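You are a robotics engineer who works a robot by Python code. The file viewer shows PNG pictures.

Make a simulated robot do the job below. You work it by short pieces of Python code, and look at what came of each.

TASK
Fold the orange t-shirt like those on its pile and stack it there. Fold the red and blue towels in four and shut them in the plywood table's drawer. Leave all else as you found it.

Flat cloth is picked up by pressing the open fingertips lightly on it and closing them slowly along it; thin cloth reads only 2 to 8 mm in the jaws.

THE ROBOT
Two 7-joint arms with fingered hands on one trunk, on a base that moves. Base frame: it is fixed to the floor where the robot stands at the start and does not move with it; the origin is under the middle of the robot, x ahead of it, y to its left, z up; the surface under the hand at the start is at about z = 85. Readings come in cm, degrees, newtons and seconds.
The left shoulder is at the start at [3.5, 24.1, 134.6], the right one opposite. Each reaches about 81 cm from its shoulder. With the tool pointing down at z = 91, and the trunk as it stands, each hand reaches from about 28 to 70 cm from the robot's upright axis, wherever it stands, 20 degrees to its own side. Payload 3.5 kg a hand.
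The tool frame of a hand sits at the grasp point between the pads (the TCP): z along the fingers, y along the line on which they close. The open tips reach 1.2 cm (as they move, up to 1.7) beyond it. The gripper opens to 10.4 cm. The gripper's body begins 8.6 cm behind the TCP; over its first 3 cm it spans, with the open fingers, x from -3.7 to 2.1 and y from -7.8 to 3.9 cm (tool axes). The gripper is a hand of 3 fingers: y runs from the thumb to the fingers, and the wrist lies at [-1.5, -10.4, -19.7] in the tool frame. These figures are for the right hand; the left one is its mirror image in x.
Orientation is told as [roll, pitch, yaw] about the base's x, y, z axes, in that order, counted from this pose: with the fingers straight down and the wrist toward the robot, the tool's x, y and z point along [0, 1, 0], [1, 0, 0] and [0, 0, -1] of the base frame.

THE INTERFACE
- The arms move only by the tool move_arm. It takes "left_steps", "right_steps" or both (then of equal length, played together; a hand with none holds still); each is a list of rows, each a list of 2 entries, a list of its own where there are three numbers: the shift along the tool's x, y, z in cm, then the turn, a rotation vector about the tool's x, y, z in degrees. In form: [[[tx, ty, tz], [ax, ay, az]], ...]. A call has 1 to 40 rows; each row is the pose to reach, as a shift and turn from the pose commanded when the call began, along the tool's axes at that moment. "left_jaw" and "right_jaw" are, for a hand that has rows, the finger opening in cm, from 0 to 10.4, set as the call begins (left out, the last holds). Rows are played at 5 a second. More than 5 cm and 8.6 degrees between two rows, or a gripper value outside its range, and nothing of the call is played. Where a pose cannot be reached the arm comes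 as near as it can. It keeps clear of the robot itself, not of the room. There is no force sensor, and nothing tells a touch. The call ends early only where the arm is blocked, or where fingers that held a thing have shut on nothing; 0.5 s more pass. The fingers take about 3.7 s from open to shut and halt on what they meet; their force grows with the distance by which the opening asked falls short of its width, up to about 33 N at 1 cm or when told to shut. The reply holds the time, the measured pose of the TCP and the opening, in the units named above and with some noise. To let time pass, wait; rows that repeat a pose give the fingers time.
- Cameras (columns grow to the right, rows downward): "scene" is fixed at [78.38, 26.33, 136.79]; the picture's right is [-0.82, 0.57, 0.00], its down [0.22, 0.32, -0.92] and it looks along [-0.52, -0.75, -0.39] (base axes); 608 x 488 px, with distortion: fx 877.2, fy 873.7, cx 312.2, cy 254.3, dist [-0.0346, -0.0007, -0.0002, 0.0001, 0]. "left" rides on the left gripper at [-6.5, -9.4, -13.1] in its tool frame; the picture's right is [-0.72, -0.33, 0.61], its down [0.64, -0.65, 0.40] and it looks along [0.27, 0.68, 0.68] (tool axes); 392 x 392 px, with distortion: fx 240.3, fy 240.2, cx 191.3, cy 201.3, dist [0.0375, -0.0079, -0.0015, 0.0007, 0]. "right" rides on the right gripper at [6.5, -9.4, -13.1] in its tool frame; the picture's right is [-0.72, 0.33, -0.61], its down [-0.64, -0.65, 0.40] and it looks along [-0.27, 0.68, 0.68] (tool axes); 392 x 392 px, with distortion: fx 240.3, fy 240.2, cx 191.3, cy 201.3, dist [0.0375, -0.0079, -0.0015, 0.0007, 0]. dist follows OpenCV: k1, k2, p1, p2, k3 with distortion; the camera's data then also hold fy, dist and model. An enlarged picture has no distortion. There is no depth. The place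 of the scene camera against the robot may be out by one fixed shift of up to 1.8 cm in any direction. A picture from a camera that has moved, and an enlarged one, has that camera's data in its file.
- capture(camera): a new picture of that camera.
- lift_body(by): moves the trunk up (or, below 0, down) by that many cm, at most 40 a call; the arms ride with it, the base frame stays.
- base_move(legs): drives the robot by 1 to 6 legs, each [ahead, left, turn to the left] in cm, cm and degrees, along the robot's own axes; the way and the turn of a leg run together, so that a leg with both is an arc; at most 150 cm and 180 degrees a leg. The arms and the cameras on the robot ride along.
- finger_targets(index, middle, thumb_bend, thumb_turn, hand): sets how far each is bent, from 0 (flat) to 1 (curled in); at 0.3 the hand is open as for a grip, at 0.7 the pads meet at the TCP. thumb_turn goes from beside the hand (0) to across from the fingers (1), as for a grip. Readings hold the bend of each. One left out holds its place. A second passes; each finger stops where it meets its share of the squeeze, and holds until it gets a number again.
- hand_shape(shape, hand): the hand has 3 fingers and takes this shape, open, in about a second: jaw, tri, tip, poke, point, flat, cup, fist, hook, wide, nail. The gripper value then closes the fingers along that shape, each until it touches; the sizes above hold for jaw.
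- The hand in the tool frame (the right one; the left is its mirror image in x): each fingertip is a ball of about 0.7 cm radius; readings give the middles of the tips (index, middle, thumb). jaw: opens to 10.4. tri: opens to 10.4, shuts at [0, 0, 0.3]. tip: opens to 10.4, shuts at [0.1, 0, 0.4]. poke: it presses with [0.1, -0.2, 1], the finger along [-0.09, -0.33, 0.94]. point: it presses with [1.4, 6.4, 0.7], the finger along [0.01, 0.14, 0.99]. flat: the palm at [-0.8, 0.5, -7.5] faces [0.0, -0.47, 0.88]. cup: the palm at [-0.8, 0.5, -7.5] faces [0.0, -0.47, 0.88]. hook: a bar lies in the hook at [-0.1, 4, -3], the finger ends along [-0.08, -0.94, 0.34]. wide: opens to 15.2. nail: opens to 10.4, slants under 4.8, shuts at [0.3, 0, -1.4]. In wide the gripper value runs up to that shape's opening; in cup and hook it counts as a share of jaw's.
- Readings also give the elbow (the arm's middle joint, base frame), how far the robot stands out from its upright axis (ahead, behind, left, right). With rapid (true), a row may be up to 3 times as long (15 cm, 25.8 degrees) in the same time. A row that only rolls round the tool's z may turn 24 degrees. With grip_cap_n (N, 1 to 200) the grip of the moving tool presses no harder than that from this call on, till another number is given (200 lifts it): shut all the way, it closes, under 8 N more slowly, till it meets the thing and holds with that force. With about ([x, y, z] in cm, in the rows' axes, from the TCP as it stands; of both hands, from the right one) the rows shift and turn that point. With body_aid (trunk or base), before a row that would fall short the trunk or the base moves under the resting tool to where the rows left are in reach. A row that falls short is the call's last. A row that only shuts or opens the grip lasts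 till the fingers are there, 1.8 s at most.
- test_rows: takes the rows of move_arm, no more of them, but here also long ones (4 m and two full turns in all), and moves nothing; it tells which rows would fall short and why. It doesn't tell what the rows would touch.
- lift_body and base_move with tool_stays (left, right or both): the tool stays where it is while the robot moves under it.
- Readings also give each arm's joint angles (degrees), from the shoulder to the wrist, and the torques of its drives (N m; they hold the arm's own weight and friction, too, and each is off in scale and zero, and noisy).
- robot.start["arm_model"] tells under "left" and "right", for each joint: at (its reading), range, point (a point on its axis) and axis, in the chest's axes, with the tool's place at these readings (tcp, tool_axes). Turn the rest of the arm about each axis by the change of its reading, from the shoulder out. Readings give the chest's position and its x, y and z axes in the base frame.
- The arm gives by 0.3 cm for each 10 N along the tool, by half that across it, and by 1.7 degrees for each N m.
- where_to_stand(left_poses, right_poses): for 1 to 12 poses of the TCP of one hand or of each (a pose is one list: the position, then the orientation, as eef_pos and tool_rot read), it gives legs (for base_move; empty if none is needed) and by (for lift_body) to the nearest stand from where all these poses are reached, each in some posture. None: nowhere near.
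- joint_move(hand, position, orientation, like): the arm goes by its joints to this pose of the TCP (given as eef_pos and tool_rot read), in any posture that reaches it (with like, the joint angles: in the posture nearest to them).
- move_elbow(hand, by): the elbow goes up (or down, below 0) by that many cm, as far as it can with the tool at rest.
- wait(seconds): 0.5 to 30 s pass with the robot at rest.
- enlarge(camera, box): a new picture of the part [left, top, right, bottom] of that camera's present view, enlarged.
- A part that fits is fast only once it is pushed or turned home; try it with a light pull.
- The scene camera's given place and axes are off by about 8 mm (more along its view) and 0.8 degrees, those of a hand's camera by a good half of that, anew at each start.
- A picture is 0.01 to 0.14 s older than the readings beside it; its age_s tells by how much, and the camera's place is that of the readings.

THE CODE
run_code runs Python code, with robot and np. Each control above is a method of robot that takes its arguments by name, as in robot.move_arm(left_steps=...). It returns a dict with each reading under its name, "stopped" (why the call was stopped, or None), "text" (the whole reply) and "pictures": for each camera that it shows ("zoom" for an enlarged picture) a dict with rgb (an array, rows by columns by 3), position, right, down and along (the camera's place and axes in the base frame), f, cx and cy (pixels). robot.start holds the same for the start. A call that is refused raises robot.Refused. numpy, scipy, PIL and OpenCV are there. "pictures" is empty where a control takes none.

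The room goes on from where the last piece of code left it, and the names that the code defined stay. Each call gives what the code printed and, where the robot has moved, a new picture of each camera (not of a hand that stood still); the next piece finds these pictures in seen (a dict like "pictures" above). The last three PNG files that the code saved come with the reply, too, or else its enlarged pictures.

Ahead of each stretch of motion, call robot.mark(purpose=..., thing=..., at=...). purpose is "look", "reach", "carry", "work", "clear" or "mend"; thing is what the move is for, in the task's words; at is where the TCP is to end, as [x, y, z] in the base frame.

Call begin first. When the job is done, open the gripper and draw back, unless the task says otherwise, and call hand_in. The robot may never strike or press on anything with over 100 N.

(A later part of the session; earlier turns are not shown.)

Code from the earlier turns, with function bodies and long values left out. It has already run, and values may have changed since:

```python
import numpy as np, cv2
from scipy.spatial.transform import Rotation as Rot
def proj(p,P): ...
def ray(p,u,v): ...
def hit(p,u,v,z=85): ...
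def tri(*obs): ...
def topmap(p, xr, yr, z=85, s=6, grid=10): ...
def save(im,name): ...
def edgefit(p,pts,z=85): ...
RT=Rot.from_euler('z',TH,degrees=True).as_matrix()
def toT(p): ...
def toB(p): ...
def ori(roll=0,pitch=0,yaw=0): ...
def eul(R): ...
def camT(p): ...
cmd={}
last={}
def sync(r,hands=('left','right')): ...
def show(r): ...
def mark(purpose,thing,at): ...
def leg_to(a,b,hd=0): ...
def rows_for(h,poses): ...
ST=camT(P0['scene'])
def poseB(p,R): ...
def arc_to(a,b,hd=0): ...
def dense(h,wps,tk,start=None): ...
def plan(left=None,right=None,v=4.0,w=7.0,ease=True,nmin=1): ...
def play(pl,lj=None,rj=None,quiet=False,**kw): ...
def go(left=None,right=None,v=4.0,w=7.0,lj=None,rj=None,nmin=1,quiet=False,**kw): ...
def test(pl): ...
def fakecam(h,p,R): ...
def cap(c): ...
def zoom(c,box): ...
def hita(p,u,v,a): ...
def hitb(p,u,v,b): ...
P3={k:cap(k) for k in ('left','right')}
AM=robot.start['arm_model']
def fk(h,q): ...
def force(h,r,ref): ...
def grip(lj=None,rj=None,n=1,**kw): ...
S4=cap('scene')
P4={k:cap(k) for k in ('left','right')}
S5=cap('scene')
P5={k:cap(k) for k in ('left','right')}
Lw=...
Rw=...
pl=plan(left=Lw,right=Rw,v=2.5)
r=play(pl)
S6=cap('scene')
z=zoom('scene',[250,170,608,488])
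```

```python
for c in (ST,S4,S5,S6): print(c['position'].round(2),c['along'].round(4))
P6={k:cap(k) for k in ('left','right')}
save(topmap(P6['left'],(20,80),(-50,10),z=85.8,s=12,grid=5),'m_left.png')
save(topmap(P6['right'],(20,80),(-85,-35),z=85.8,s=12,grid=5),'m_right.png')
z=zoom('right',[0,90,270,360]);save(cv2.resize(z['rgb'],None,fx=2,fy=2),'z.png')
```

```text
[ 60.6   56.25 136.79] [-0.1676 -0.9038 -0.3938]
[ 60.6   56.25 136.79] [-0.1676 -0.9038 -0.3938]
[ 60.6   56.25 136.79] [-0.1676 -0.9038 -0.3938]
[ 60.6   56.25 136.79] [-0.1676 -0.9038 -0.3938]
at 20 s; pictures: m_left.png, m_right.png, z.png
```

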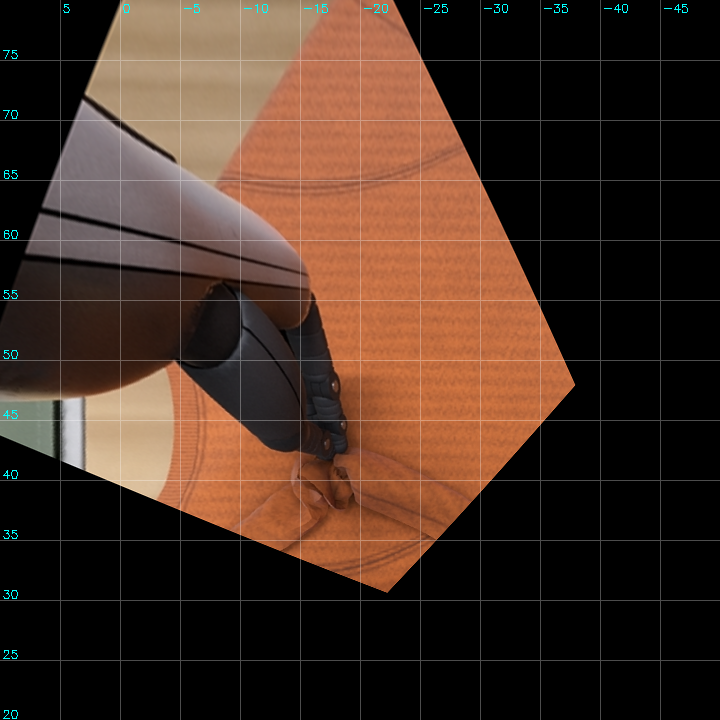

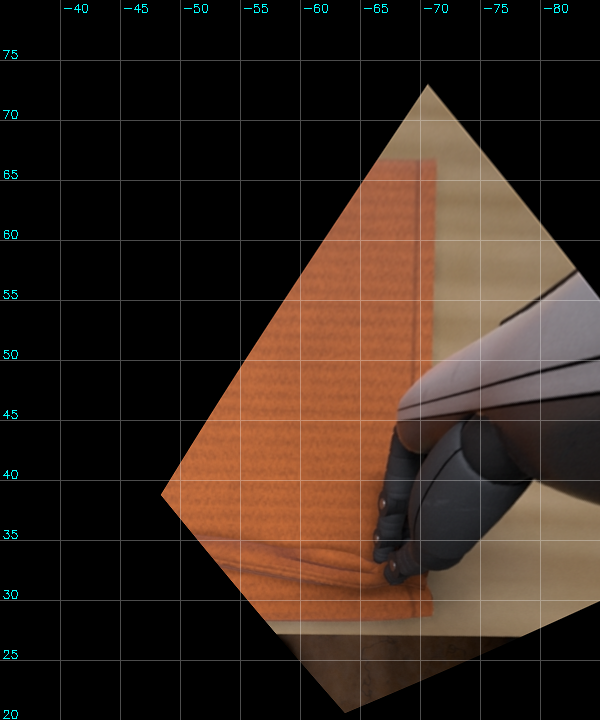

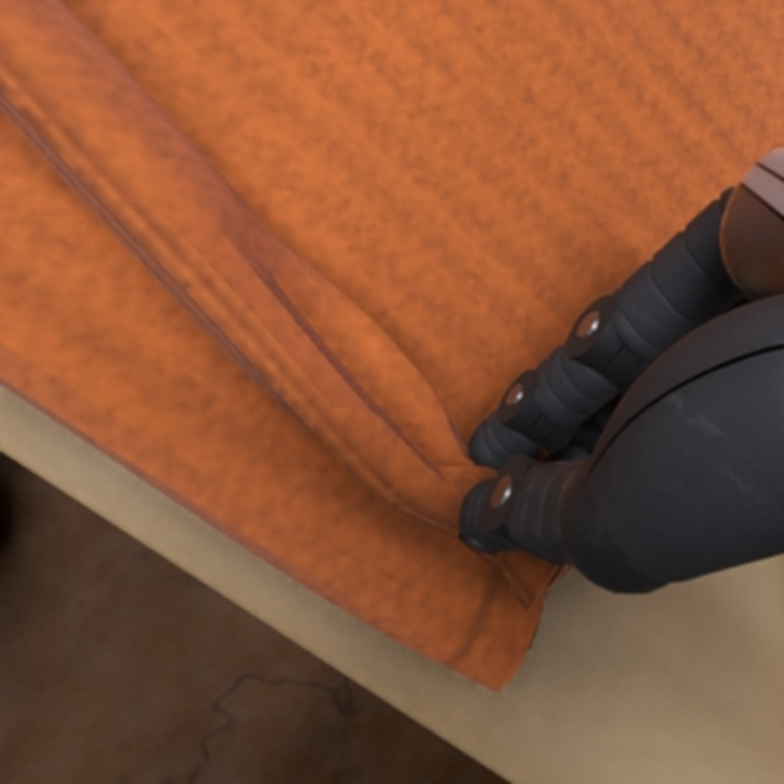

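```python
Lw=[((44,-18,87.6),ori(0,8,0)),((48,-18.3,87.2),ori(0,-4,0)),((55,-18.5,87.2),ori(0,-12,0)),((55,-18.5,95),ori(0,-12,0))]
Rw=[((35.5,-67.2,87.5),ori(0,12,0)),((38.5,-67.2,87.1),ori(0,-2,0)),((44,-67.2,87.0),ori(0,-8,0)),((47,-67.2,95),ori(0,-8,0))]
pl=plan(left=Lw,right=Rw,v=1.8,w=5)
t=test(pl); print(len(pl['left']),t)
if t.startswith('every'):
    mark('work','orange t-shirt',Lw[-1][0])
    r=play(pl,3.2,3.2)
    S7=cap('scene')
    save(topmap(S7,(10,95),(-85,10),z=85.5,s=9,grid=5),'m_scene.png')
    z=zoom('scene',[230,170,608,488]);save(z['rgb'],'z.png')
```

```text
17 left hand would fall short: row 10, 11, 12, 13 (row 10: the arm is stretched; short by 0.4 cm and 0.0 degrees; another posture of the arm reaches the last pose; with body_aid the robot looks for a place from which the rows are in reach)
left fingertips at the last pose, as now bent (base frame): [[42.4, -40.3, 94.7], [43.1, -38.7, 94.8], [42.4, -39.4, 94.8]]
right fingertips at the last pose, as now bent (base frame): [[15.8, -80.2, 94.6], [15.1, -81.8, 94.7], [14.3, -80.2, 94.5]]
at 20 s; pictures: scene
```

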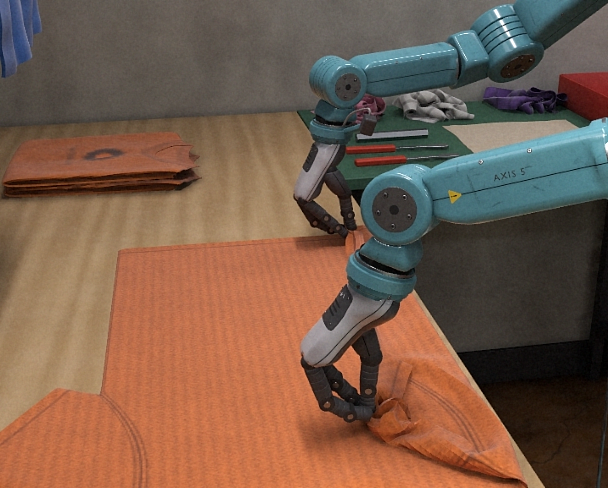

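```python
mark('work','orange t-shirt',Lw[-1][0])
r=robot.lift_body(by=-15,tool_stays='both'); sync(r); show(r)
pl=plan(left=Lw,right=Rw,v=1.8,w=5)
t=test(pl); print(len(pl['left']),t)
if t.startswith('every'):
    r=play(pl,3.2,3.2)
    S7=cap('scene')
    save(topmap(S7,(10,95),(-85,10),z=85.5,s=9,grid=5),'m_scene.png')
    z=zoom('scene',[230,170,608,488]);save(z['rgb'],'z.png')
```

```text
left T [ 42.55 -17.99  88.43] rot [-0.  19.8 -0.2] gap 0.0 elbow [ 19.   2. 112.] q [79.3, 31.0, -77.9, 80.6, 61.3, -78.0, 48.7]
right T [ 33.95 -67.22  88.13] rot [-0.2 30.  -0.2] gap 0.0 elbow [ 10. -78. 102.] q [45.0, 40.6, -26.4, 94.2, 48.5, -104.5, 24.0]
t 22.6 base T [-13.8 -35.1] 0.4 chest [ -9.2 -35.3 119.8] bow 7.7 travel [-29.1, 46.3] out [64.0, 24.0, 44.0, 50.0] stopped None
17 every row is in reach
left fingertips at the last pose, as now bent (base frame): [[42.5, -40.3, 94.5], [43.2, -38.7, 94.5], [42.4, -39.3, 94.6]]
right fingertips at the last pose, as now bent (base frame): [[15.9, -80.2, 94.4], [15.2, -81.7, 94.4], [14.3, -80.2, 94.3]]
left T [ 54.95 -18.46  94.82] rot [  0.2 -11.7   0. ] gap 3.19 elbow [ 19.   1. 112.] q [81.0, 28.6, -76.6, 76.9, 35.8, -59.8, 56.1]
right T [ 47.   -67.18  94.94] rot [ 0.2 -7.9  0. ] gap 3.13 elbow [ 10. -78. 102.] q [44.7, 39.3, -21.2, 98.0, 33.3, -75.8, 22.7]
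t 26.6 base T [-13.8 -35.1] 0.4 chest [ -9.2 -35.3 119.7] bow 7.7 travel [-29.1, 46.3] out [74.0, 24.0, 43.0, 50.0] stopped None
at 27 s; pictures: scene, right, left, m_scene.png, z.png
```

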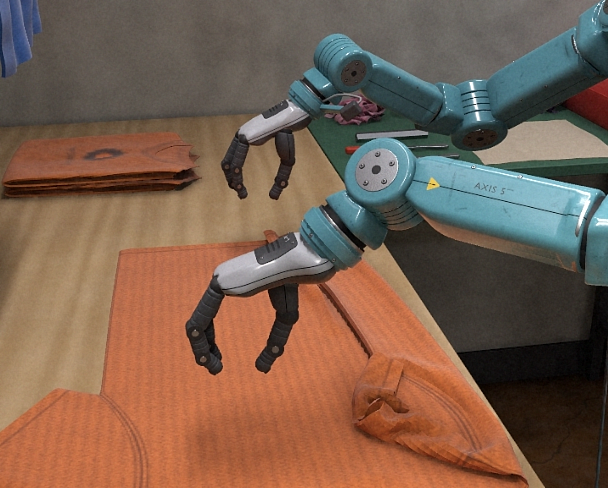

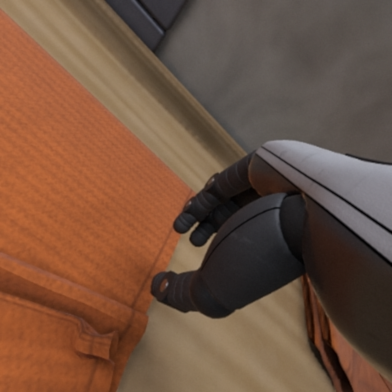

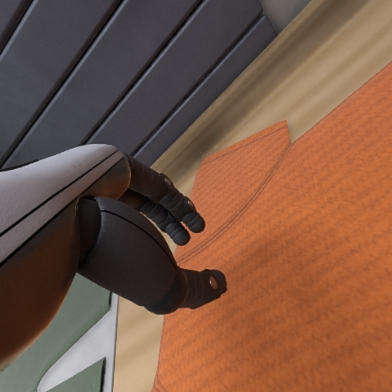

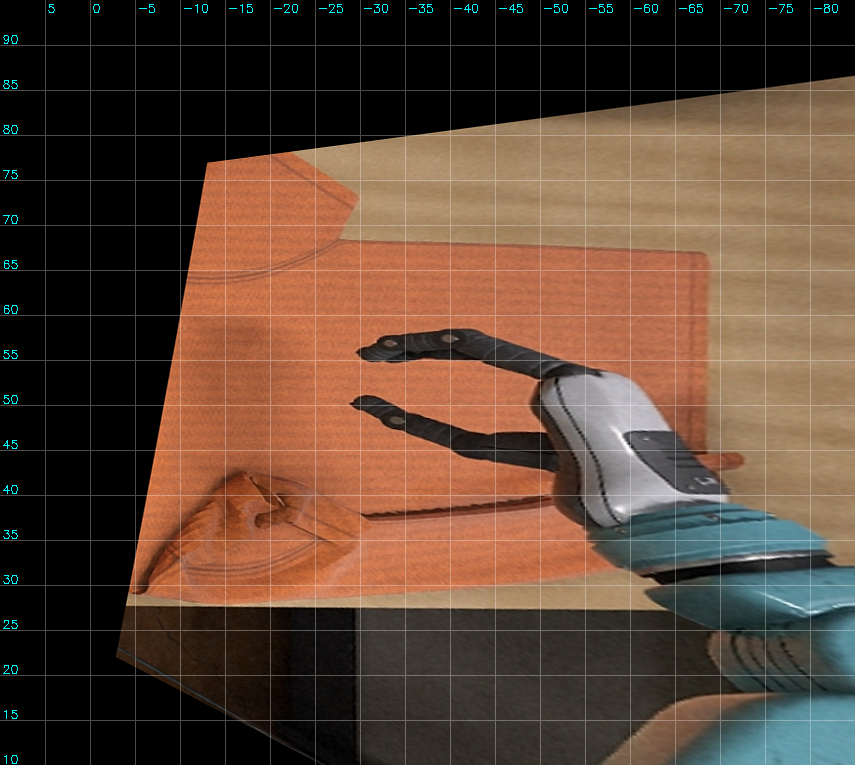

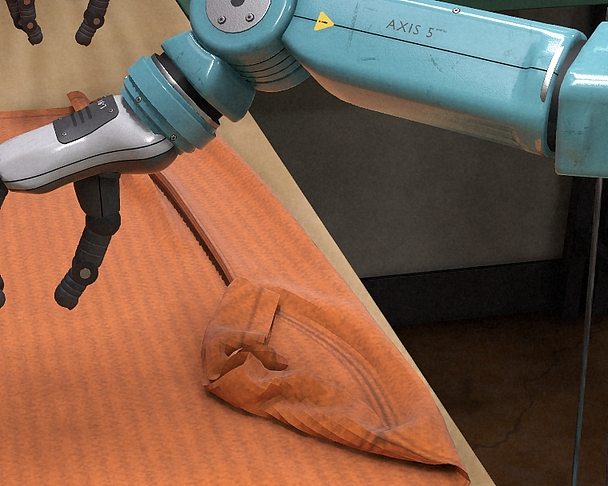

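```python
P7={k:cap(k) for k in ('left','right')}
z=zoom('right',[0,200,192,392]);save(cv2.resize(z['rgb'],None,fx=2,fy=2),'z.png')
save(topmap(z,(25,55),(-80,-50),z=86,s=24,grid=5),'m_right.png')
z=zoom('scene',[330,330,540,488]);save(z['rgb'],'z2.png')
```

```text
at 27 s; pictures: z.png, m_right.png, z2.png
```

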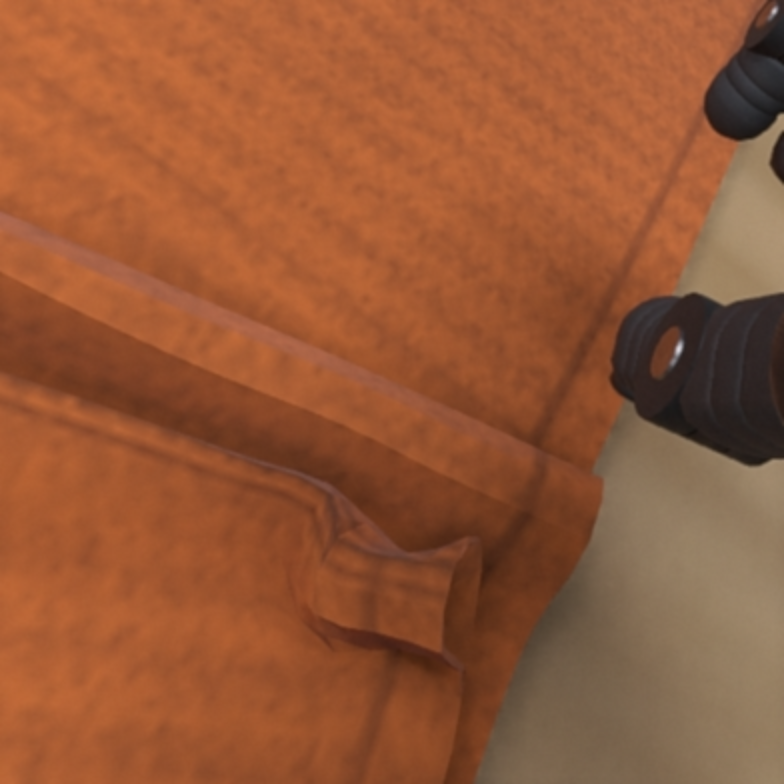

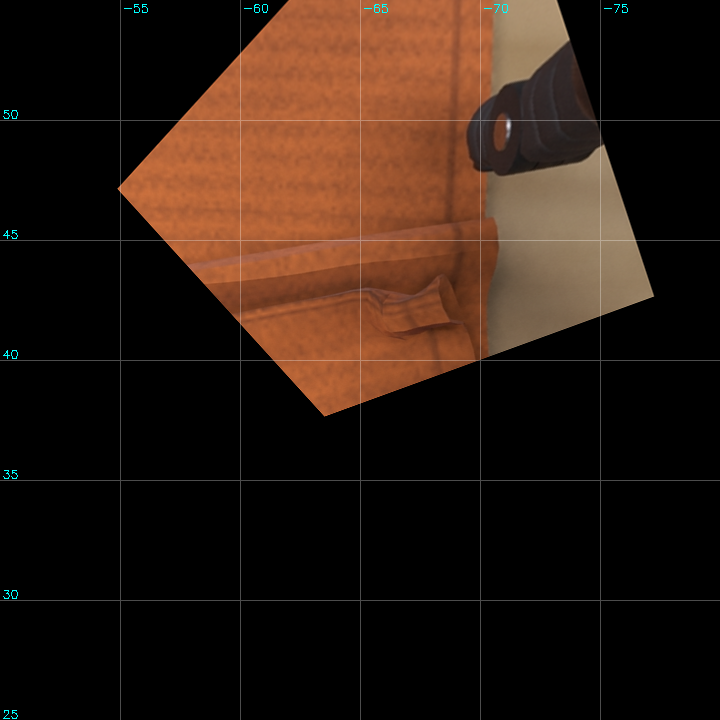

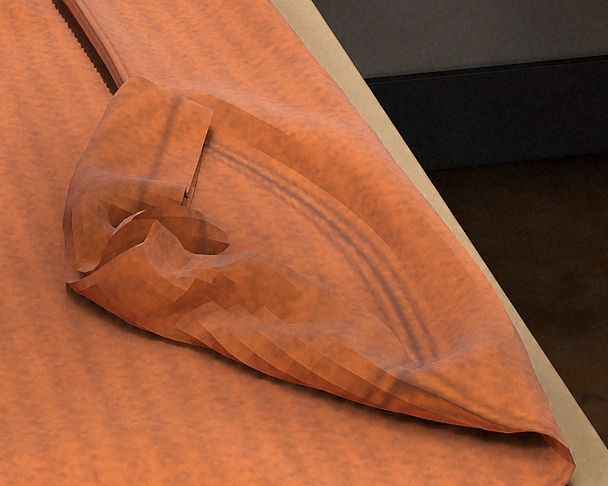

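```python
mark('mend','orange t-shirt',[38,-16,93])
r=go(left=[((38,-15,93.5),ori(0,0,0))],right=[((37,-67,91),ori(0,0,0))],lj=4,rj=3)
P8={k:cap(k) for k in ('left','right')}
S8=cap('scene')
ZL=zoom('left',[150,160,350,360]);save(cv2.resize(ZL['rgb'],None,fx=2,fy=2),'zl.png')
ZS=zoom('scene',[330,330,540,488])
save(topmap(P8['right'],(22,72),(-80,-35),z=85.8,s=14,grid=5),'m_right.png')
save(topmap(P8['left'],(22,62),(-45,0),z=86.5,s=18,grid=5),'m_left.png')
```

```text
left T [ 37.92 -15.    93.34] rot [-0.1  0.1  0.1] gap 3.84 elbow [ 13.  10. 112.] q [76.8, 50.0, -77.0, 116.3, 43.1, -77.1, 67.0]
right T [ 36.92 -66.99  90.89] rot [-0.   0.1  0. ] gap 2.94 elbow [  3. -81. 101.] q [28.8, 47.1, -16.6, 115.7, 36.8, -82.6, 30.3]
t 28.4 base T [-13.8 -35.1] 0.4 chest [ -9.1 -35.3 119.6] bow 7.8 travel [-29.1, 46.3] out [58.0, 24.0, 52.0, 53.0] stopped None
at 28 s; pictures: scene, right, left, zl.png, m_right.png, m_left.png
```

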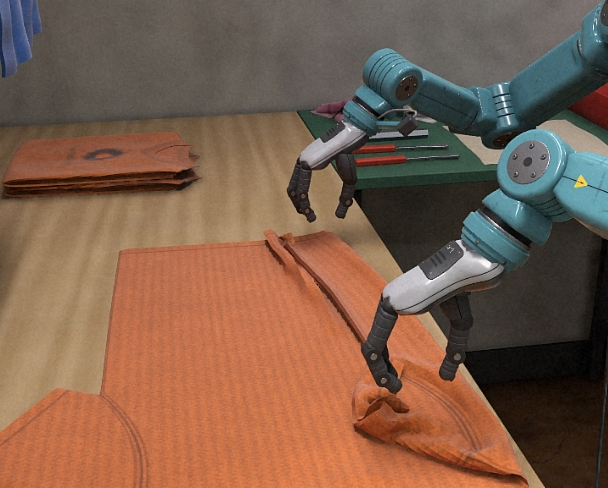

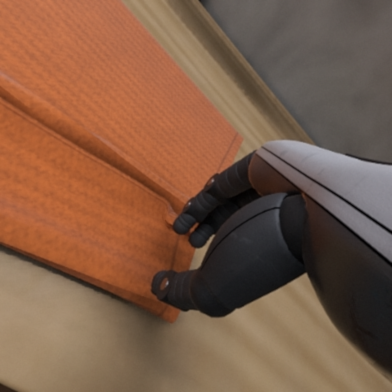

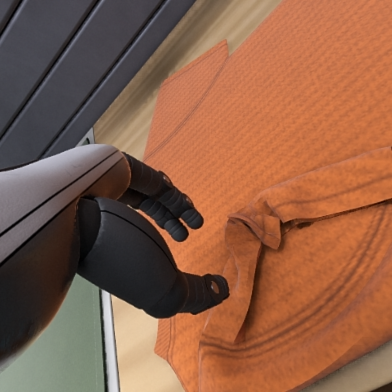

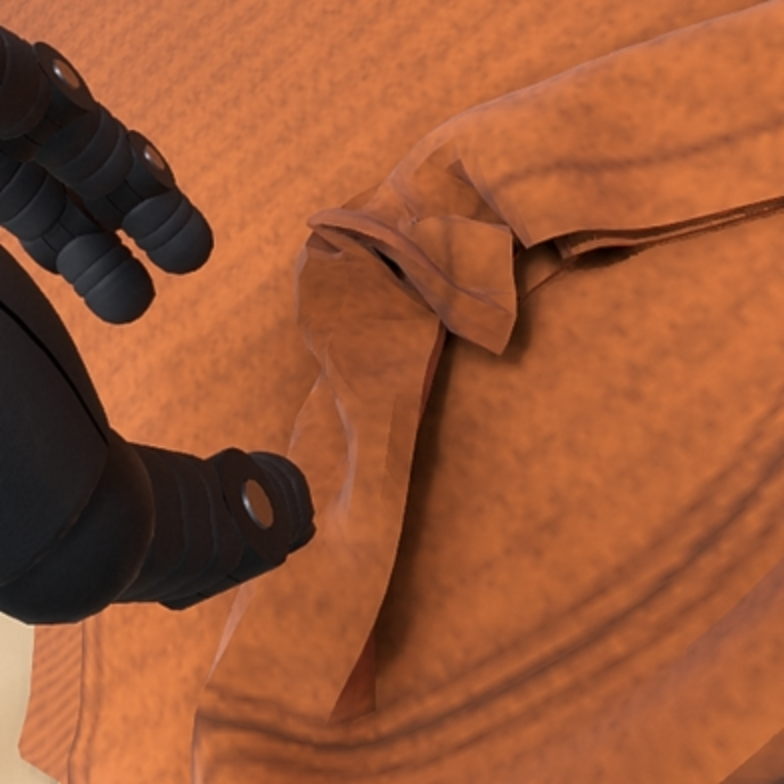

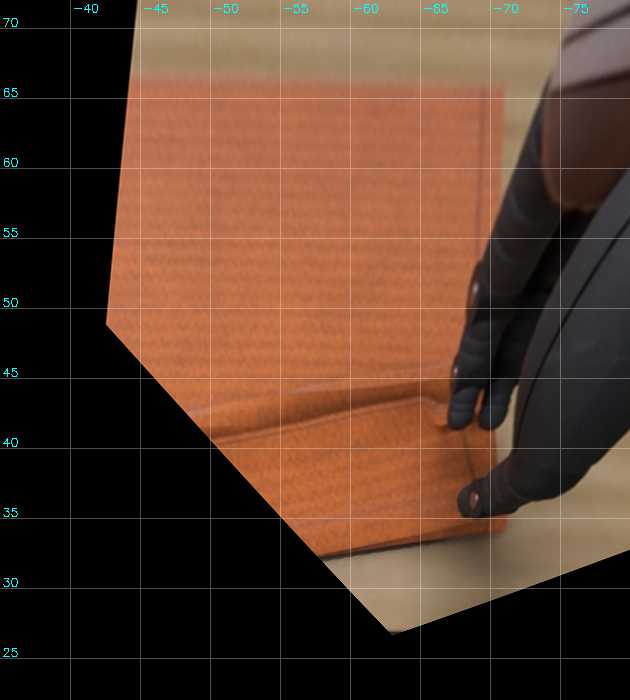

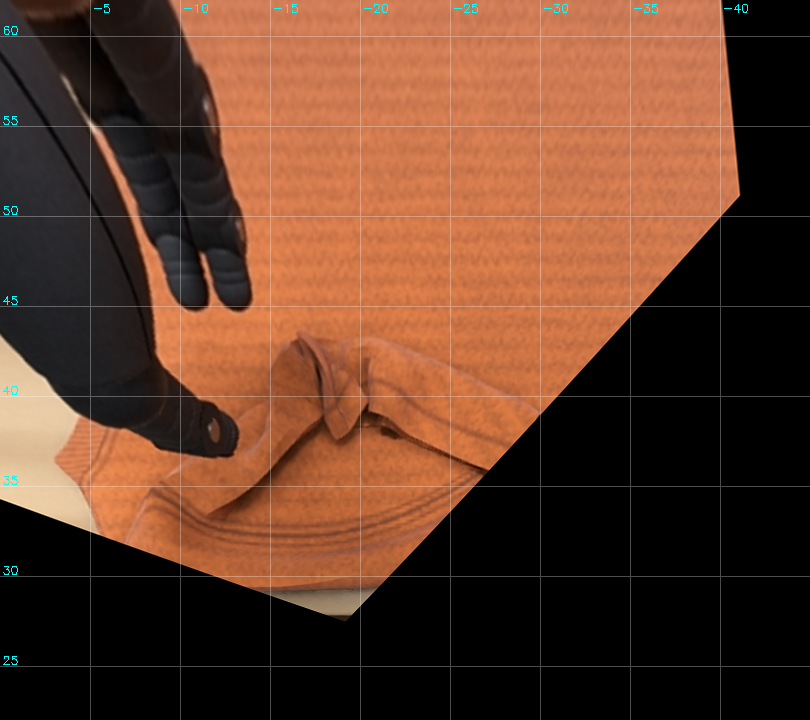

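```python
print(tri((ZL,251,176.5),(ZS,228,243)),tri((ZL,155,110),(ZS,152,222)),tri((ZL,257,115),(ZS,185,206)))
print('LL',tri((ZL,251,176.5),(P6['left'],254,303)))
for z in (86.5,87.5,88.5,89.5): print(z,hit(ZL,251,176.5,z).round(1),hit(ZS,228,243,z).round(1),hit(ZL,155,110,z).round(1),hit(ZS,152,222,z).round(1))
z=zoom('scene',[340,370,440,450]);save(z['rgb'],'z.png')
```

```text
(array([ 37.07199955, -18.36329065,  86.15515275]), [0.63, 0.63]) (array([ 40.67916493, -16.7938784 ,  88.81187547]), [1.0, 1.0]) (array([ 38.45786912, -20.09939475,  87.05032631]), [0.92, 0.92])
LL (array([ 37.64820987, -18.69793959,  86.13824244]), [0.07, 0.07])
86.5 [ 37.5 -18.7  86.5] [ 36.8 -17.3  86.5] [ 43.5 -16.6  86.5] [ 39.1 -19.1  86.5]
87.5 [ 37.1 -18.8  87.5] [ 37.3 -15.8  87.5] [ 42.7 -16.9  87.5] [ 39.6 -17.6  87.5]
88.5 [ 36.6 -19.   88.5] [ 37.8 -14.4  88.5] [ 42.  -17.1  88.5] [ 40.  -16.1  88.5]
89.5 [ 36.2 -19.1  89.5] [ 38.2 -12.9  89.5] [ 41.2 -17.4  89.5] [ 40.4 -14.6  89.5]
at 28 s; pictures: z.png
```

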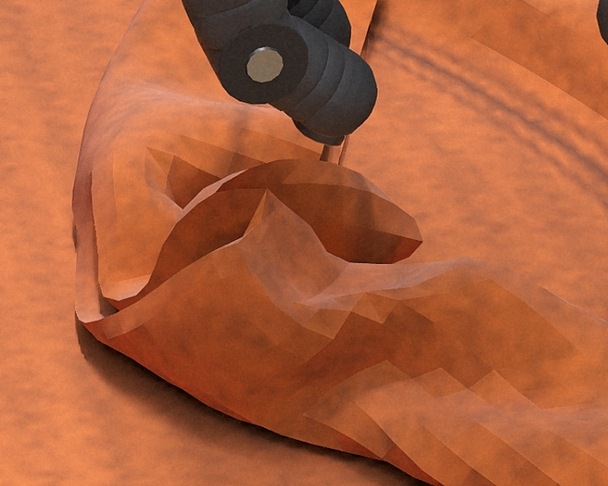

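```python
def lean(R,about_b=0,about_a=0): return Rot.from_euler('yx',[about_b,about_a],degrees=True).as_matrix()@R
RL=ori(0,0,-90)
pl=plan(left=[((38.3,-18.7,90.5),RL),((38.3,-18.7,87.1),RL)],right=[((37.5,-66.5,88.5),None),((37.5,-66.5,86.55),None)],v=2,w=8)
t=test(pl);print(len(pl['left']),t)
if t.startswith('every'):
    ref=dict(last)
    mark('mend','orange t-shirt',[38.3,-18.7,87.1])
    r=play(pl,3.4,None)
    print(force('right',r,ref))
    z=zoom('scene',[320,330,480,470]);z=zoom('left',[130,170,290,330])
```

```text
14 every row is in reach
left fingertips at the last pose, as now bent (base frame): [[25.5, -35.1, 86.5], [27.1, -35.8, 86.5], [28.3, -30.3, 86.6]]
right fingertips at the last pose, as now bent (base frame): [[9.1, -76.3, 86.0], [8.4, -77.9, 86.0], [4.7, -75.1, 86.1]]
left T [ 38.28 -18.73  86.96] rot [  0.1   0.  -90. ] gap 3.35 elbow [ 16.   6. 110.] q [73.9, 38.8, -75.5, 76.9, 104.8, -65.1, -62.8]
right T [ 37.47 -66.46  86.55] rot [-0.   0.1  0. ] gap 2.91 elbow [  3. -80.  99.] q [25.7, 44.5, -19.1, 111.3, 32.2, -76.2, 29.7]
t 31.6 base T [-13.8 -35.1] 0.4 chest [ -9.2 -35.3 119.7] bow 7.7 travel [-29.1, 46.3] out [59.0, 24.0, 48.0, 52.0] stopped None
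(array([ 1.5, -0.7,  1.9]), array([-1.59, -0.46, -0.85, -0.12,  0.08, -0.23,  0.01]))
at 32 s; pictures: scene, right, left, 086_zoom.png, 087_zoom.png
```

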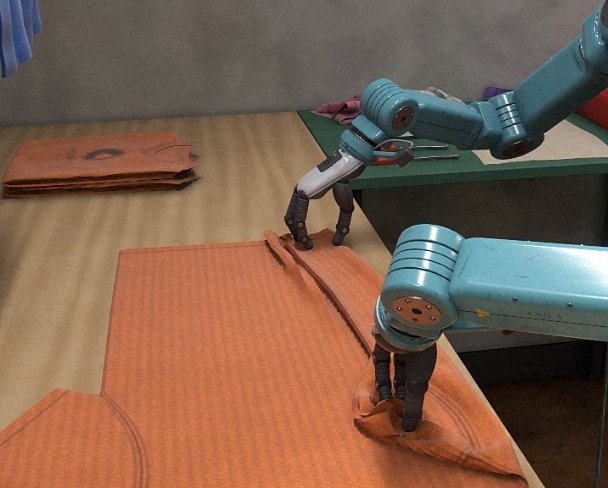

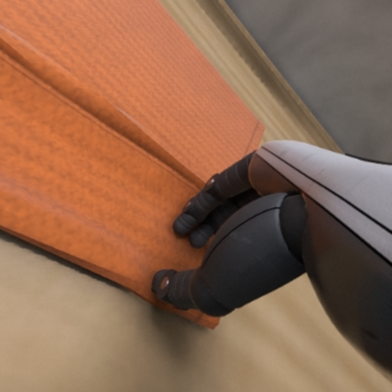

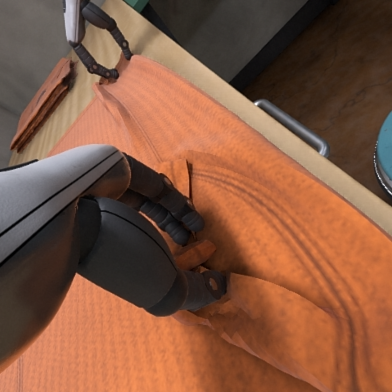

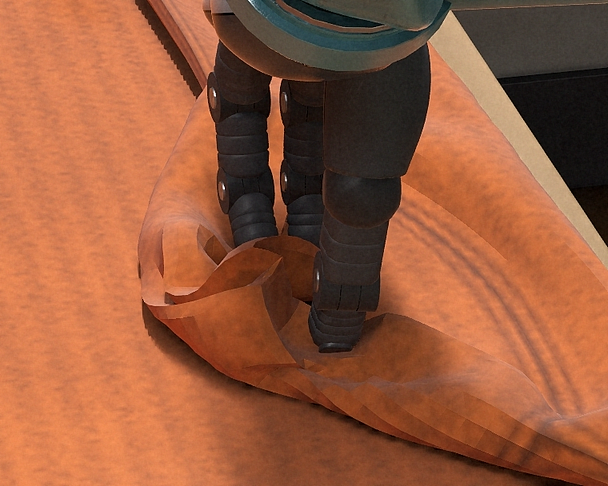

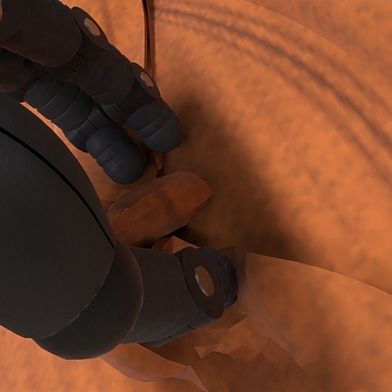

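```python
P9={k:cap(k) for k in ('left','right')}
mark('mend','orange t-shirt',[32.3,-66.5,86.45])
r=go(left=[((38.3,-18.7,87.4),None),((38.3,-18.7,87.45),None)],right=[((37,-66.5,86.45),None),((32.3,-66.5,86.45),None)],v=0.8,lj=0)
print(force('right',r,ref))
z=zoom('scene',[320,330,480,470]);z=zoom('left',[130,170,290,330])
save(topmap(cap('right'),(22,72),(-80,-35),z=85.6,s=14,grid=5),'m_right.png')
```

```text
left T [ 38.24 -18.74  87.24] rot [  0.    0.1 -90. ] gap 0.0 elbow [ 16.   6. 110.] q [74.2, 39.0, -75.5, 77.5, 104.7, -65.2, -62.2]
right T [ 32.34 -66.44  86.46] rot [ 0.1  0.  -0.1] gap 2.6 elbow [ -2. -82. 100.] q [14.5, 49.6, -14.2, 122.7, 31.7, -76.0, 34.8]
t 33.6 base T [-13.8 -35.1] 0.4 chest [ -9.2 -35.3 119.7] bow 7.7 travel [-29.1, 46.3] out [59.0, 24.0, 48.0, 54.0] stopped None
(array([8.6, 2.1, 0.2]), array([-3.98,  1.01, -0.83,  0.07,  0.17, -0.35,  0.  ]))
at 36 s; pictures: scene, right, left, m_right.png
```

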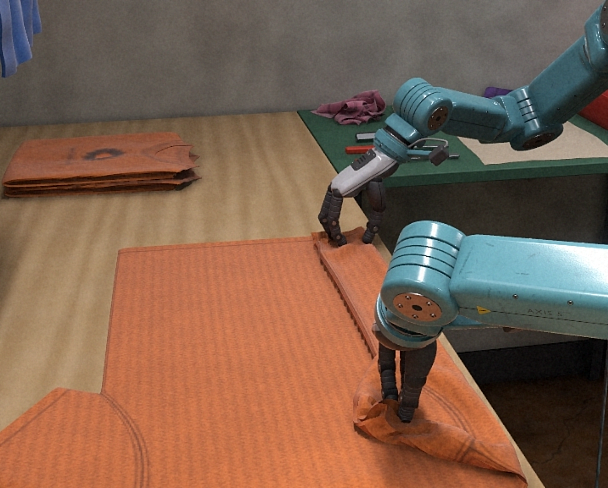

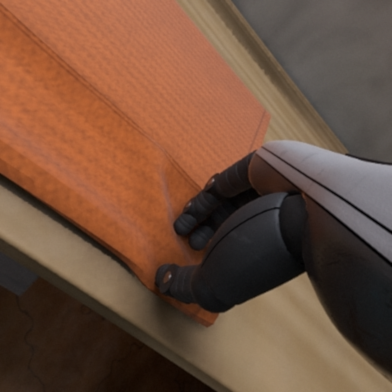

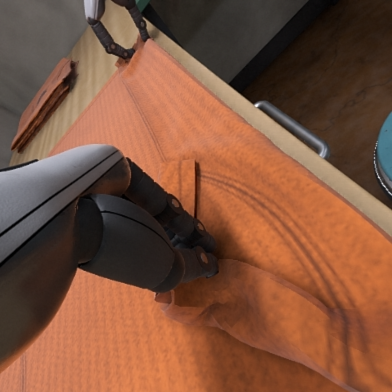

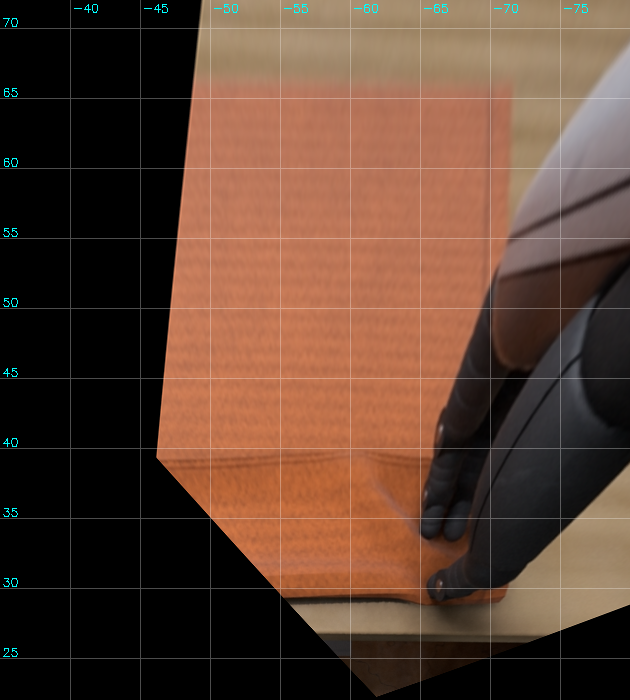

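```python
mark('mend','orange t-shirt',[46,-18.3,91])
r=go(left=[((40,-18.6,90.5),lean(RL,8)),((46,-18.3,91.5),lean(RL,22))],right=[((32.5,-66.5,90.5),None),((38,-66.8,94),None)],v=2)
z=zoom('scene',[270,300,540,488]);z=zoom('left',[130,130,390,390])
```

```text
left T [ 42.95 -18.5   91.18] rot [-16.3  -0.3 -90.1] gap 0.0 elbow [ 22. -10. 114.] q [86.8, 7.8, -75.7, 11.2, 113.4, -95.0, -83.3]
right T [ 35.4  -66.57  93.17] rot [-0.   0.2  0. ] gap 2.94 elbow [  3. -81. 102.] q [29.2, 49.0, -15.1, 120.6, 39.1, -86.6, 32.7]
t 37.6 base T [-13.8 -35.1] 0.4 chest [ -9.2 -35.3 119.7] bow 7.7 travel [-29.1, 46.3] out [69.0, 24.0, 33.0, 54.0] stopped None
at 38 s; pictures: scene, right, left, 097_zoom.png, 098_zoom.png
```

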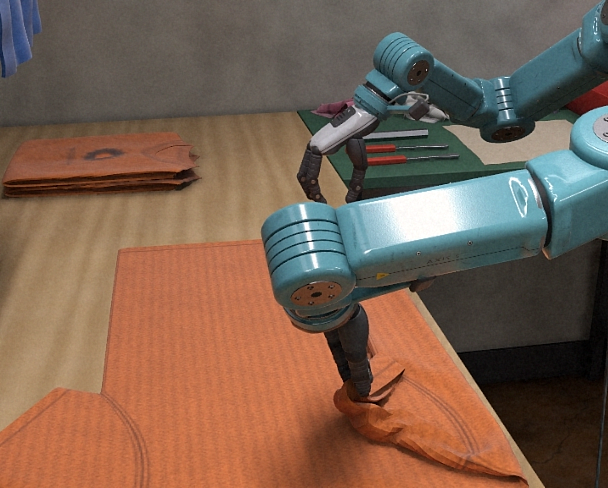

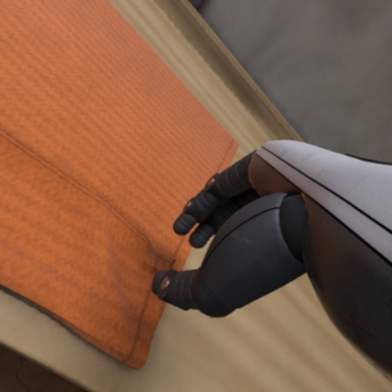

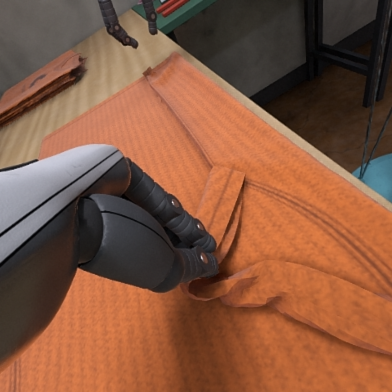

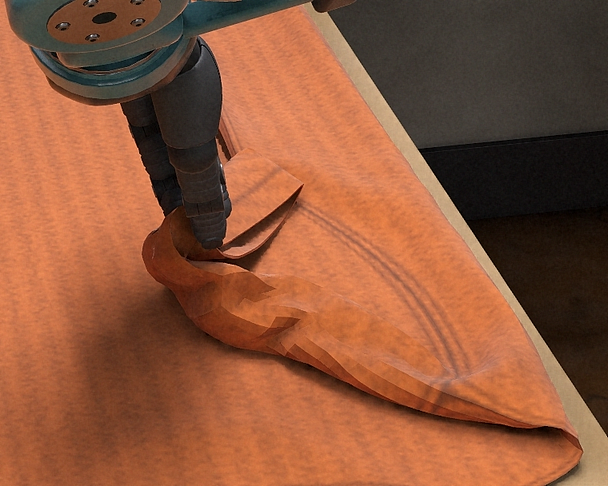

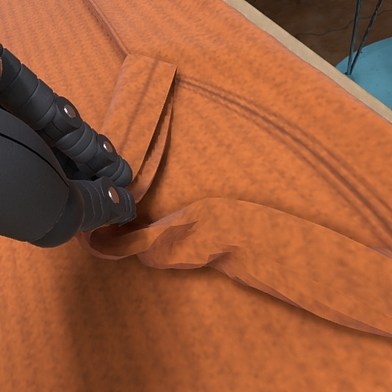

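```python
print(last['text'][-700:])
P10={k:cap(k) for k in ('left','right')}
H=P9['left']
print('handle left end',tri((H,325,152),(P3['left'],358,259)),tri((H,322,146),(P3['left'],375,276)))
for z in (74,77,80): print(z,hit(H,262,103,z).round(1),hit(H,323,146,z).round(1),hit(P3['left'],378,278,z).round(1))
for z in (10,20,30): print('base',z,hit(H,374,160,z).round(1),hit(H,391,115,z).round(1),hit(H,391,198,z).round(1),hit(P10['left'],352,175,z).round(1))
save(cv2.resize(H['rgb'][60:220,230:392],None,fx=5,fy=5,interpolation=cv2.INTER_CUBIC),'h.png')
z=zoom('left',[230,0,392,200])
```

```text
finger_gap: 2.94
right_shape: jaw
right_bend: [0.59, 0.59, 0.59, 1.0]
right_fingertips: [[0.59, 2.11, 0.36], [-1.08, 2.18, 0.41], [0.03, -2.32, 0.35]]
right_joint angles: [29.2, 49.0, -15.1, 120.6, 39.1, -86.6, 32.7]
right_joint torques: [7.41, 5.21, 4.69, 2.64, -0.38, 0.56, 0.08]
right_elbow: [-30.5, -75.6, 101.5]
left joints allow a turn about the tool's z of: [0.0, 0.0]
right joints allow a turn about the tool's z of: [120.0, -200.0]
trunk travel left (down, up): [-29.1, 46.3]
robot x, y, heading: [-26.98, -26.33, -23.9]
stands out: [69.0, 24.0, 33.0, 54.0]
chest position: [-22.86, -28.37, 119.69]
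chest axes: [[0.907, -0.399, -0.1347], [0.4026, 0.9154, -0.0003], [0.1235, -0.0539, 0.9909]]
handle left end (array([ 26.82491456, -25.18223376,  78.43011375]), [1.28, 1.28]) (array([ 25.90614762, -25.73434723,  77.83550115]), [0.53, 0.53])
74 [ 24.4 -41.5  74. ] [ 24.4 -28.   74. ] [ 26.8 -26.3  74. ]
77 [ 25.2 -37.8  77. ] [ 25.2 -25.9  77. ] [ 26.3 -26.2  77. ]
80 [ 26.1 -34.1  80. ] [ 26.1 -23.7  80. ] [ 25.7 -26.   80. ]
base 10 [  0.6 -55.8  10. ] [-14.6 -65.8  10. ] [  7.2 -42.2  10. ] [-16.9 -65.6  10. ]
base 20 [  4.  -50.7  20. ] [ -9.4 -59.5  20. ] [ 10.  -38.6  20. ] [-10.9 -59.7  20. ]
base 30 [  7.5 -45.5  30. ] [ -4.3 -53.3  30. ] [ 12.7 -35.   30. ] [ -4.9 -53.8  30. ]
at 38 s; pictures: h.png
```

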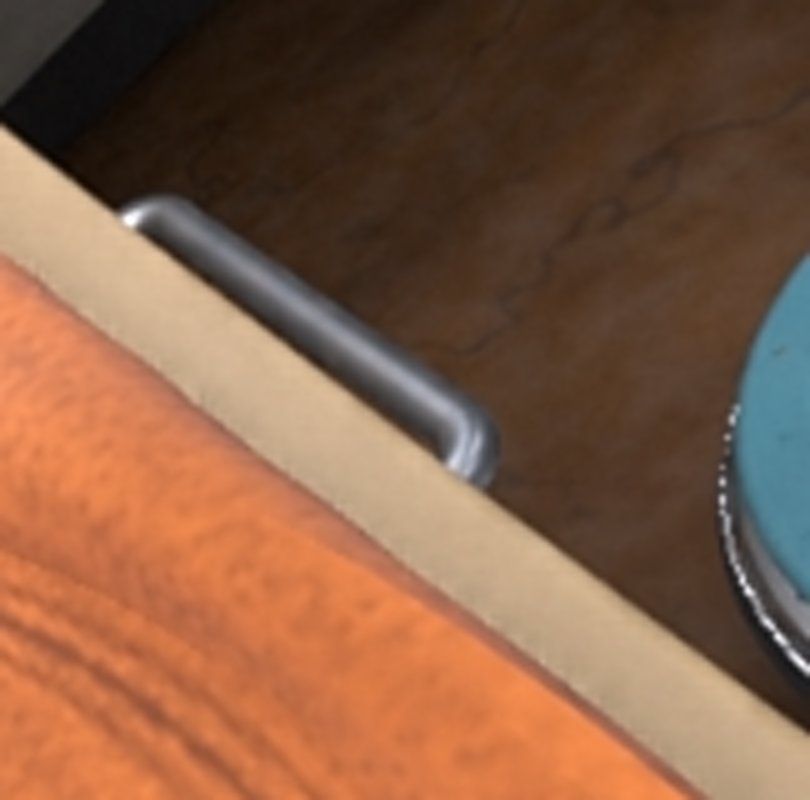

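```python
def play(pl,lj=None,rj=None,quiet=False,**kw):
    N=len(next(iter(pl.values()))); r=None
    for i in range(0,N,40):
        a={h+'_steps':rows_for(h,ps[i:i+40]) for h,ps in pl.items()}
        if lj is not None and i==0: a['left_jaw']=float(lj)
        if rj is not None and i==0: a['right_jaw']=float(rj)
        r=robot.move_arm(**a,**kw)
        for h,ps in pl.items(): cmd[h]=(np.array(ps[i:i+40][-1][0],float),ps[i:i+40][-1][1])
        off=max(np.linalg.norm(toT(r[h+'_eef_pos'])-cmd[h][0]) for h in pl)
        head=r['text'].split('clock:')[0].strip()
        if head: print('NOTE',head)
        if r['stopped'] or off>1.0:
            print('STOPPED/OFF',r['stopped'],round(off,2)); sync(r,tuple(pl)); r['bad']=True; break
    if quiet: last.clear(); last.update(r)
    else: show(r)
    return r
def go(left=None,right=None,v=4.0,w=7.0,lj=None,rj=None,nmin=1,quiet=False,check=True,**kw):
    pl=plan(left,right,v,w,nmin=nmin)
    if check:
        t=test(pl)
        if not t.startswith('every'): raise RuntimeError(t)
    return play(pl,lj,rj,quiet,**kw)
print(last['text'][:500])
mark('mend','orange t-shirt',[43,-18.5,91.2])
r=robot.base_move(legs=[arc_to(6,-38,0.4)],tool_stays='left'); sync(r); show(r); print(r['text'][:200])
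```

```text
clock: 37.6
left_eef_pos: [31.53, -34.53, 91.18]
left_tool_rot: [-16.3, -0.3, -114.4]
left_finger_gap: 0.0
left_shape: jaw
left_bend: [0.7, 0.71, 0.7, 1.0]
left_fingertips: [[-0.61, 0.24, 0.41], [1.02, 0.34, 0.52], [0.0, -0.96, 0.47]]
left_joint angles: [86.8, 7.8, -75.7, 11.2, 113.4, -95.0, -83.3]
left_joint torques: [16.91, 2.06, 1.85, 3.94, 0.32, -0.36, 0.0]
left_elbow: [16.5, -18.0, 114.3]
left hand out of reach, approached as far as the arm can: row 5 (row 5: the arm is stretched; short by 
left T [ 42.94 -18.44  91.18] rot [-16.2  -0.2 -90. ] gap 0.0 elbow [ 23. -12. 115.] q [88.0, 3.3, -77.8, 1.2, 114.8, -97.0, -88.2]
right T [ 35.57 -66.61  93.17] rot [-0.   0.1  0. ] gap 2.94 elbow [  3. -82. 102.] q [29.1, 49.0, -15.1, 120.7, 39.1, -86.6, 32.7]
t 38.5 base T [-13.7 -35.4] 0.8 chest [ -9.  -35.3 119.7] bow 7.7 travel [-29.1, 46.3] out [69.0, 24.0, 32.0, 54.0] stopped None
clock: 38.5
left_eef_pos: [31.55, -34.48, 91.18]
left_tool_rot: [-16.2, -0.2, -114.3]
left_finger_gap: 0.0
left_shape: jaw
left_bend: [0.7, 0.71, 0.7, 1.0]
left_fingertips: [[-0.61, 0.24, 0.41], [1.02
at 38 s; pictures: scene
```

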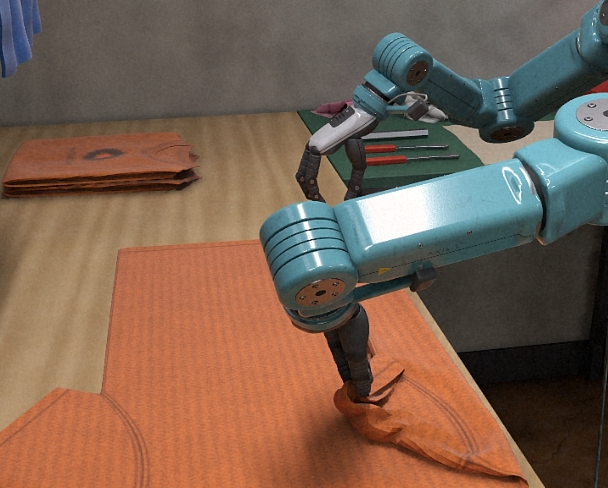

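```python
print(last['text'][480:1000]); print(last['stopped'])
print(test(plan(left=[((43,-18.4,91.2),lean(ori(0,0,-90),0))])))
```

```text
_gap: 2.94
right_shape: jaw
right_bend: [0.59, 0.59, 0.59, 1.0]
right_fingertips: [[0.59, 2.11, 0.36], [-1.08, 2.18, 0.41], [0.03, -2.32, 0.35]]
right_joint angles: [29.1, 49.0, -15.1, 120.7, 39.1, -86.6, 32.7]
right_joint torques: [7.59, 5.71, 4.66, 2.41, -0.29, 0.57, 0.04]
right_elbow: [-30.4, -75.7, 101.5]
trunk travel left (down, up): [-29.1, 46.3]
robot x, y, heading: [-27.06, -26.65, -23.5]
stands out: [69.0, 24.0, 32.0, 54.0]
chest position: [-22.72, -28.49, 119.67]
chest axes: [[0.907, -0.399, -0.1346], [0.
None
left hand would fall short: row 2, 3, 4 (row 2: joint 4 at its end (1 is at the shoulder); short by 0.2 cm and 8.0 degrees; another posture of the arm reaches the last pose; with body_aid the robot looks for a place from which the rows are in reach)
left fingertips at the last pose, as now bent (base frame): [[31.0, -34.4, 90.8], [32.4, -35.2, 90.7], [32.1, -33.6, 90.8]]
at 38 s; pictures: scene
```

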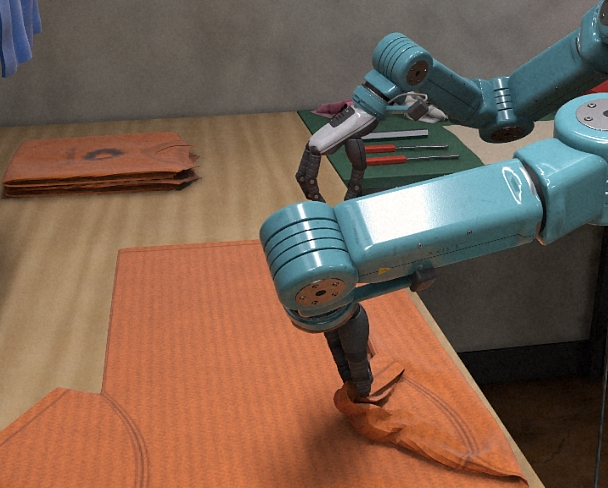

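```python
from scipy.optimize import least_squares
def chestT(r=None):
    r=r or last; return toT(r['chest position']),RT.T@np.array(r['chest axes']).T
def fkT(h,q,ch=None):
    c,C=ch or chestT(); p,R,ax,pt=fk(h,q); return c+C@p,C@R
def ik(h,p,R,q0,ch=None,wq=0.01):
    rg=np.array(AM[h]['range'])
    def f(q):
        a,B=fkT(h,q,ch); return np.r_[a-p,Rot.from_matrix(B@R.T).as_rotvec(degrees=True)*0.3,(q-q0)*wq]
    s=least_squares(f,np.clip(q0,rg[:,0]+.01,rg[:,1]-.01),bounds=(rg[:,0],rg[:,1])); return s.x,np.linalg.norm(s.fun[:6])
q0=np.array(last['left_joint angles']); print(fkT('left',q0)[0])
tp=np.array([45.5,-18.3,91.3])
q1,e=ik('left',tp,RL,np.array([84,15,-77,35,110,-85,-80.])); print(q1.round(1),e)
for s_ in np.linspace(0,1,6): print(fkT('left',q0+(q1-q0)*s_)[0].round(1))
```

```text
[ 42.95202968 -18.41480296  91.23708141]
[ 82.7  26.1 -74.3  49.7 109.3 -75.6 -73.7] 0.02706545482789032
[ 43.  -18.4  91.2]
[ 44.1 -18.1  90.7]
[ 44.9 -18.   90.5]
[ 45.4 -17.9  90.5]
[ 45.7 -18.1  90.8]
[ 45.5 -18.3  91.3]
at 38 s; pictures: none, as the robot has not moved
```

```python
def jmove(h,p,R,like=None):
    a=dict(hand=h,position=[float(v) for v in toB(p)],orientation=[float(v) for v in eul(RT@R)])
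    if like is not None: a['like']=[float(v) for v in like]
    r=robot.joint_move(**a); sync(r,(h,)); show(r); return r
mark('mend','orange t-shirt',tp)
r=jmove('left',tp,RL,q1)
if r['left_joint angles'][3]>25:
    r=robot.base_move(legs=[arc_to(6,-38,0.4)],tool_stays='left'); sync(r); show(r); print(r['text'][-300:])
z=zoom('scene',[270,300,540,488]);z=zoom('left',[130,130,390,390])
```

```text
left T [ 45.48 -18.34  91.28] rot [ -0.    0.1 -89.9] gap 0.0 elbow [ 20.   0. 113.] q [83.7, 26.6, -77.1, 50.5, 111.4, -74.3, -73.6]
right T [ 35.6  -66.62  93.12] rot [-0.   0.2  0. ] gap 2.94 elbow [  3. -82. 102.] q [29.0, 49.0, -15.1, 120.6, 39.1, -86.5, 32.7]
t 40.3 base T [-13.7 -35.4] 0.8 chest [ -8.9 -35.3 119.7] bow 7.7 travel [-29.1, 46.3] out [66.0, 24.0, 42.0, 54.0] stopped None
left T [ 45.58 -18.34  91.34] rot [ -0.    0.1 -89.9] gap 0.0 elbow [ 28.  12. 114.] q [74.4, 63.8, -78.1, 115.7, 103.0, -58.6, -47.0]
right T [ 55.1  -69.64  93.16] rot [ 0.   0.1 -0.5] gap 2.94 elbow [ 23. -84. 101.] q [29.2, 49.1, -15.0, 120.7, 39.2, -86.7, 32.7]
t 45.2 base T [  6.2 -37.9] 0.2 chest [ 10.8 -38.  119.6] bow 7.8 travel [-29.0, 46.4] out [55.0, 24.0, 57.0, 54.0] stopped None
9, 0.04]
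right_elbow: [-13.8, -86.3, 101.4]
trunk travel left (down, up): [-29.0, 46.4]
robot x, y, heading: [-9.99, -37.1, -24.1]
stands out: [55.0, 24.0, 57.0, 54.0]
chest position: [-5.78, -39.07, 119.6]
chest axes: [[0.9038, -0.406, -0.1352], [0.4098, 0.9122, -0.0001], [0.1234, -0.0553, 0.9908]]
at 45 s; pictures: scene, right, left, 109_zoom.png, 110_zoom.png
```

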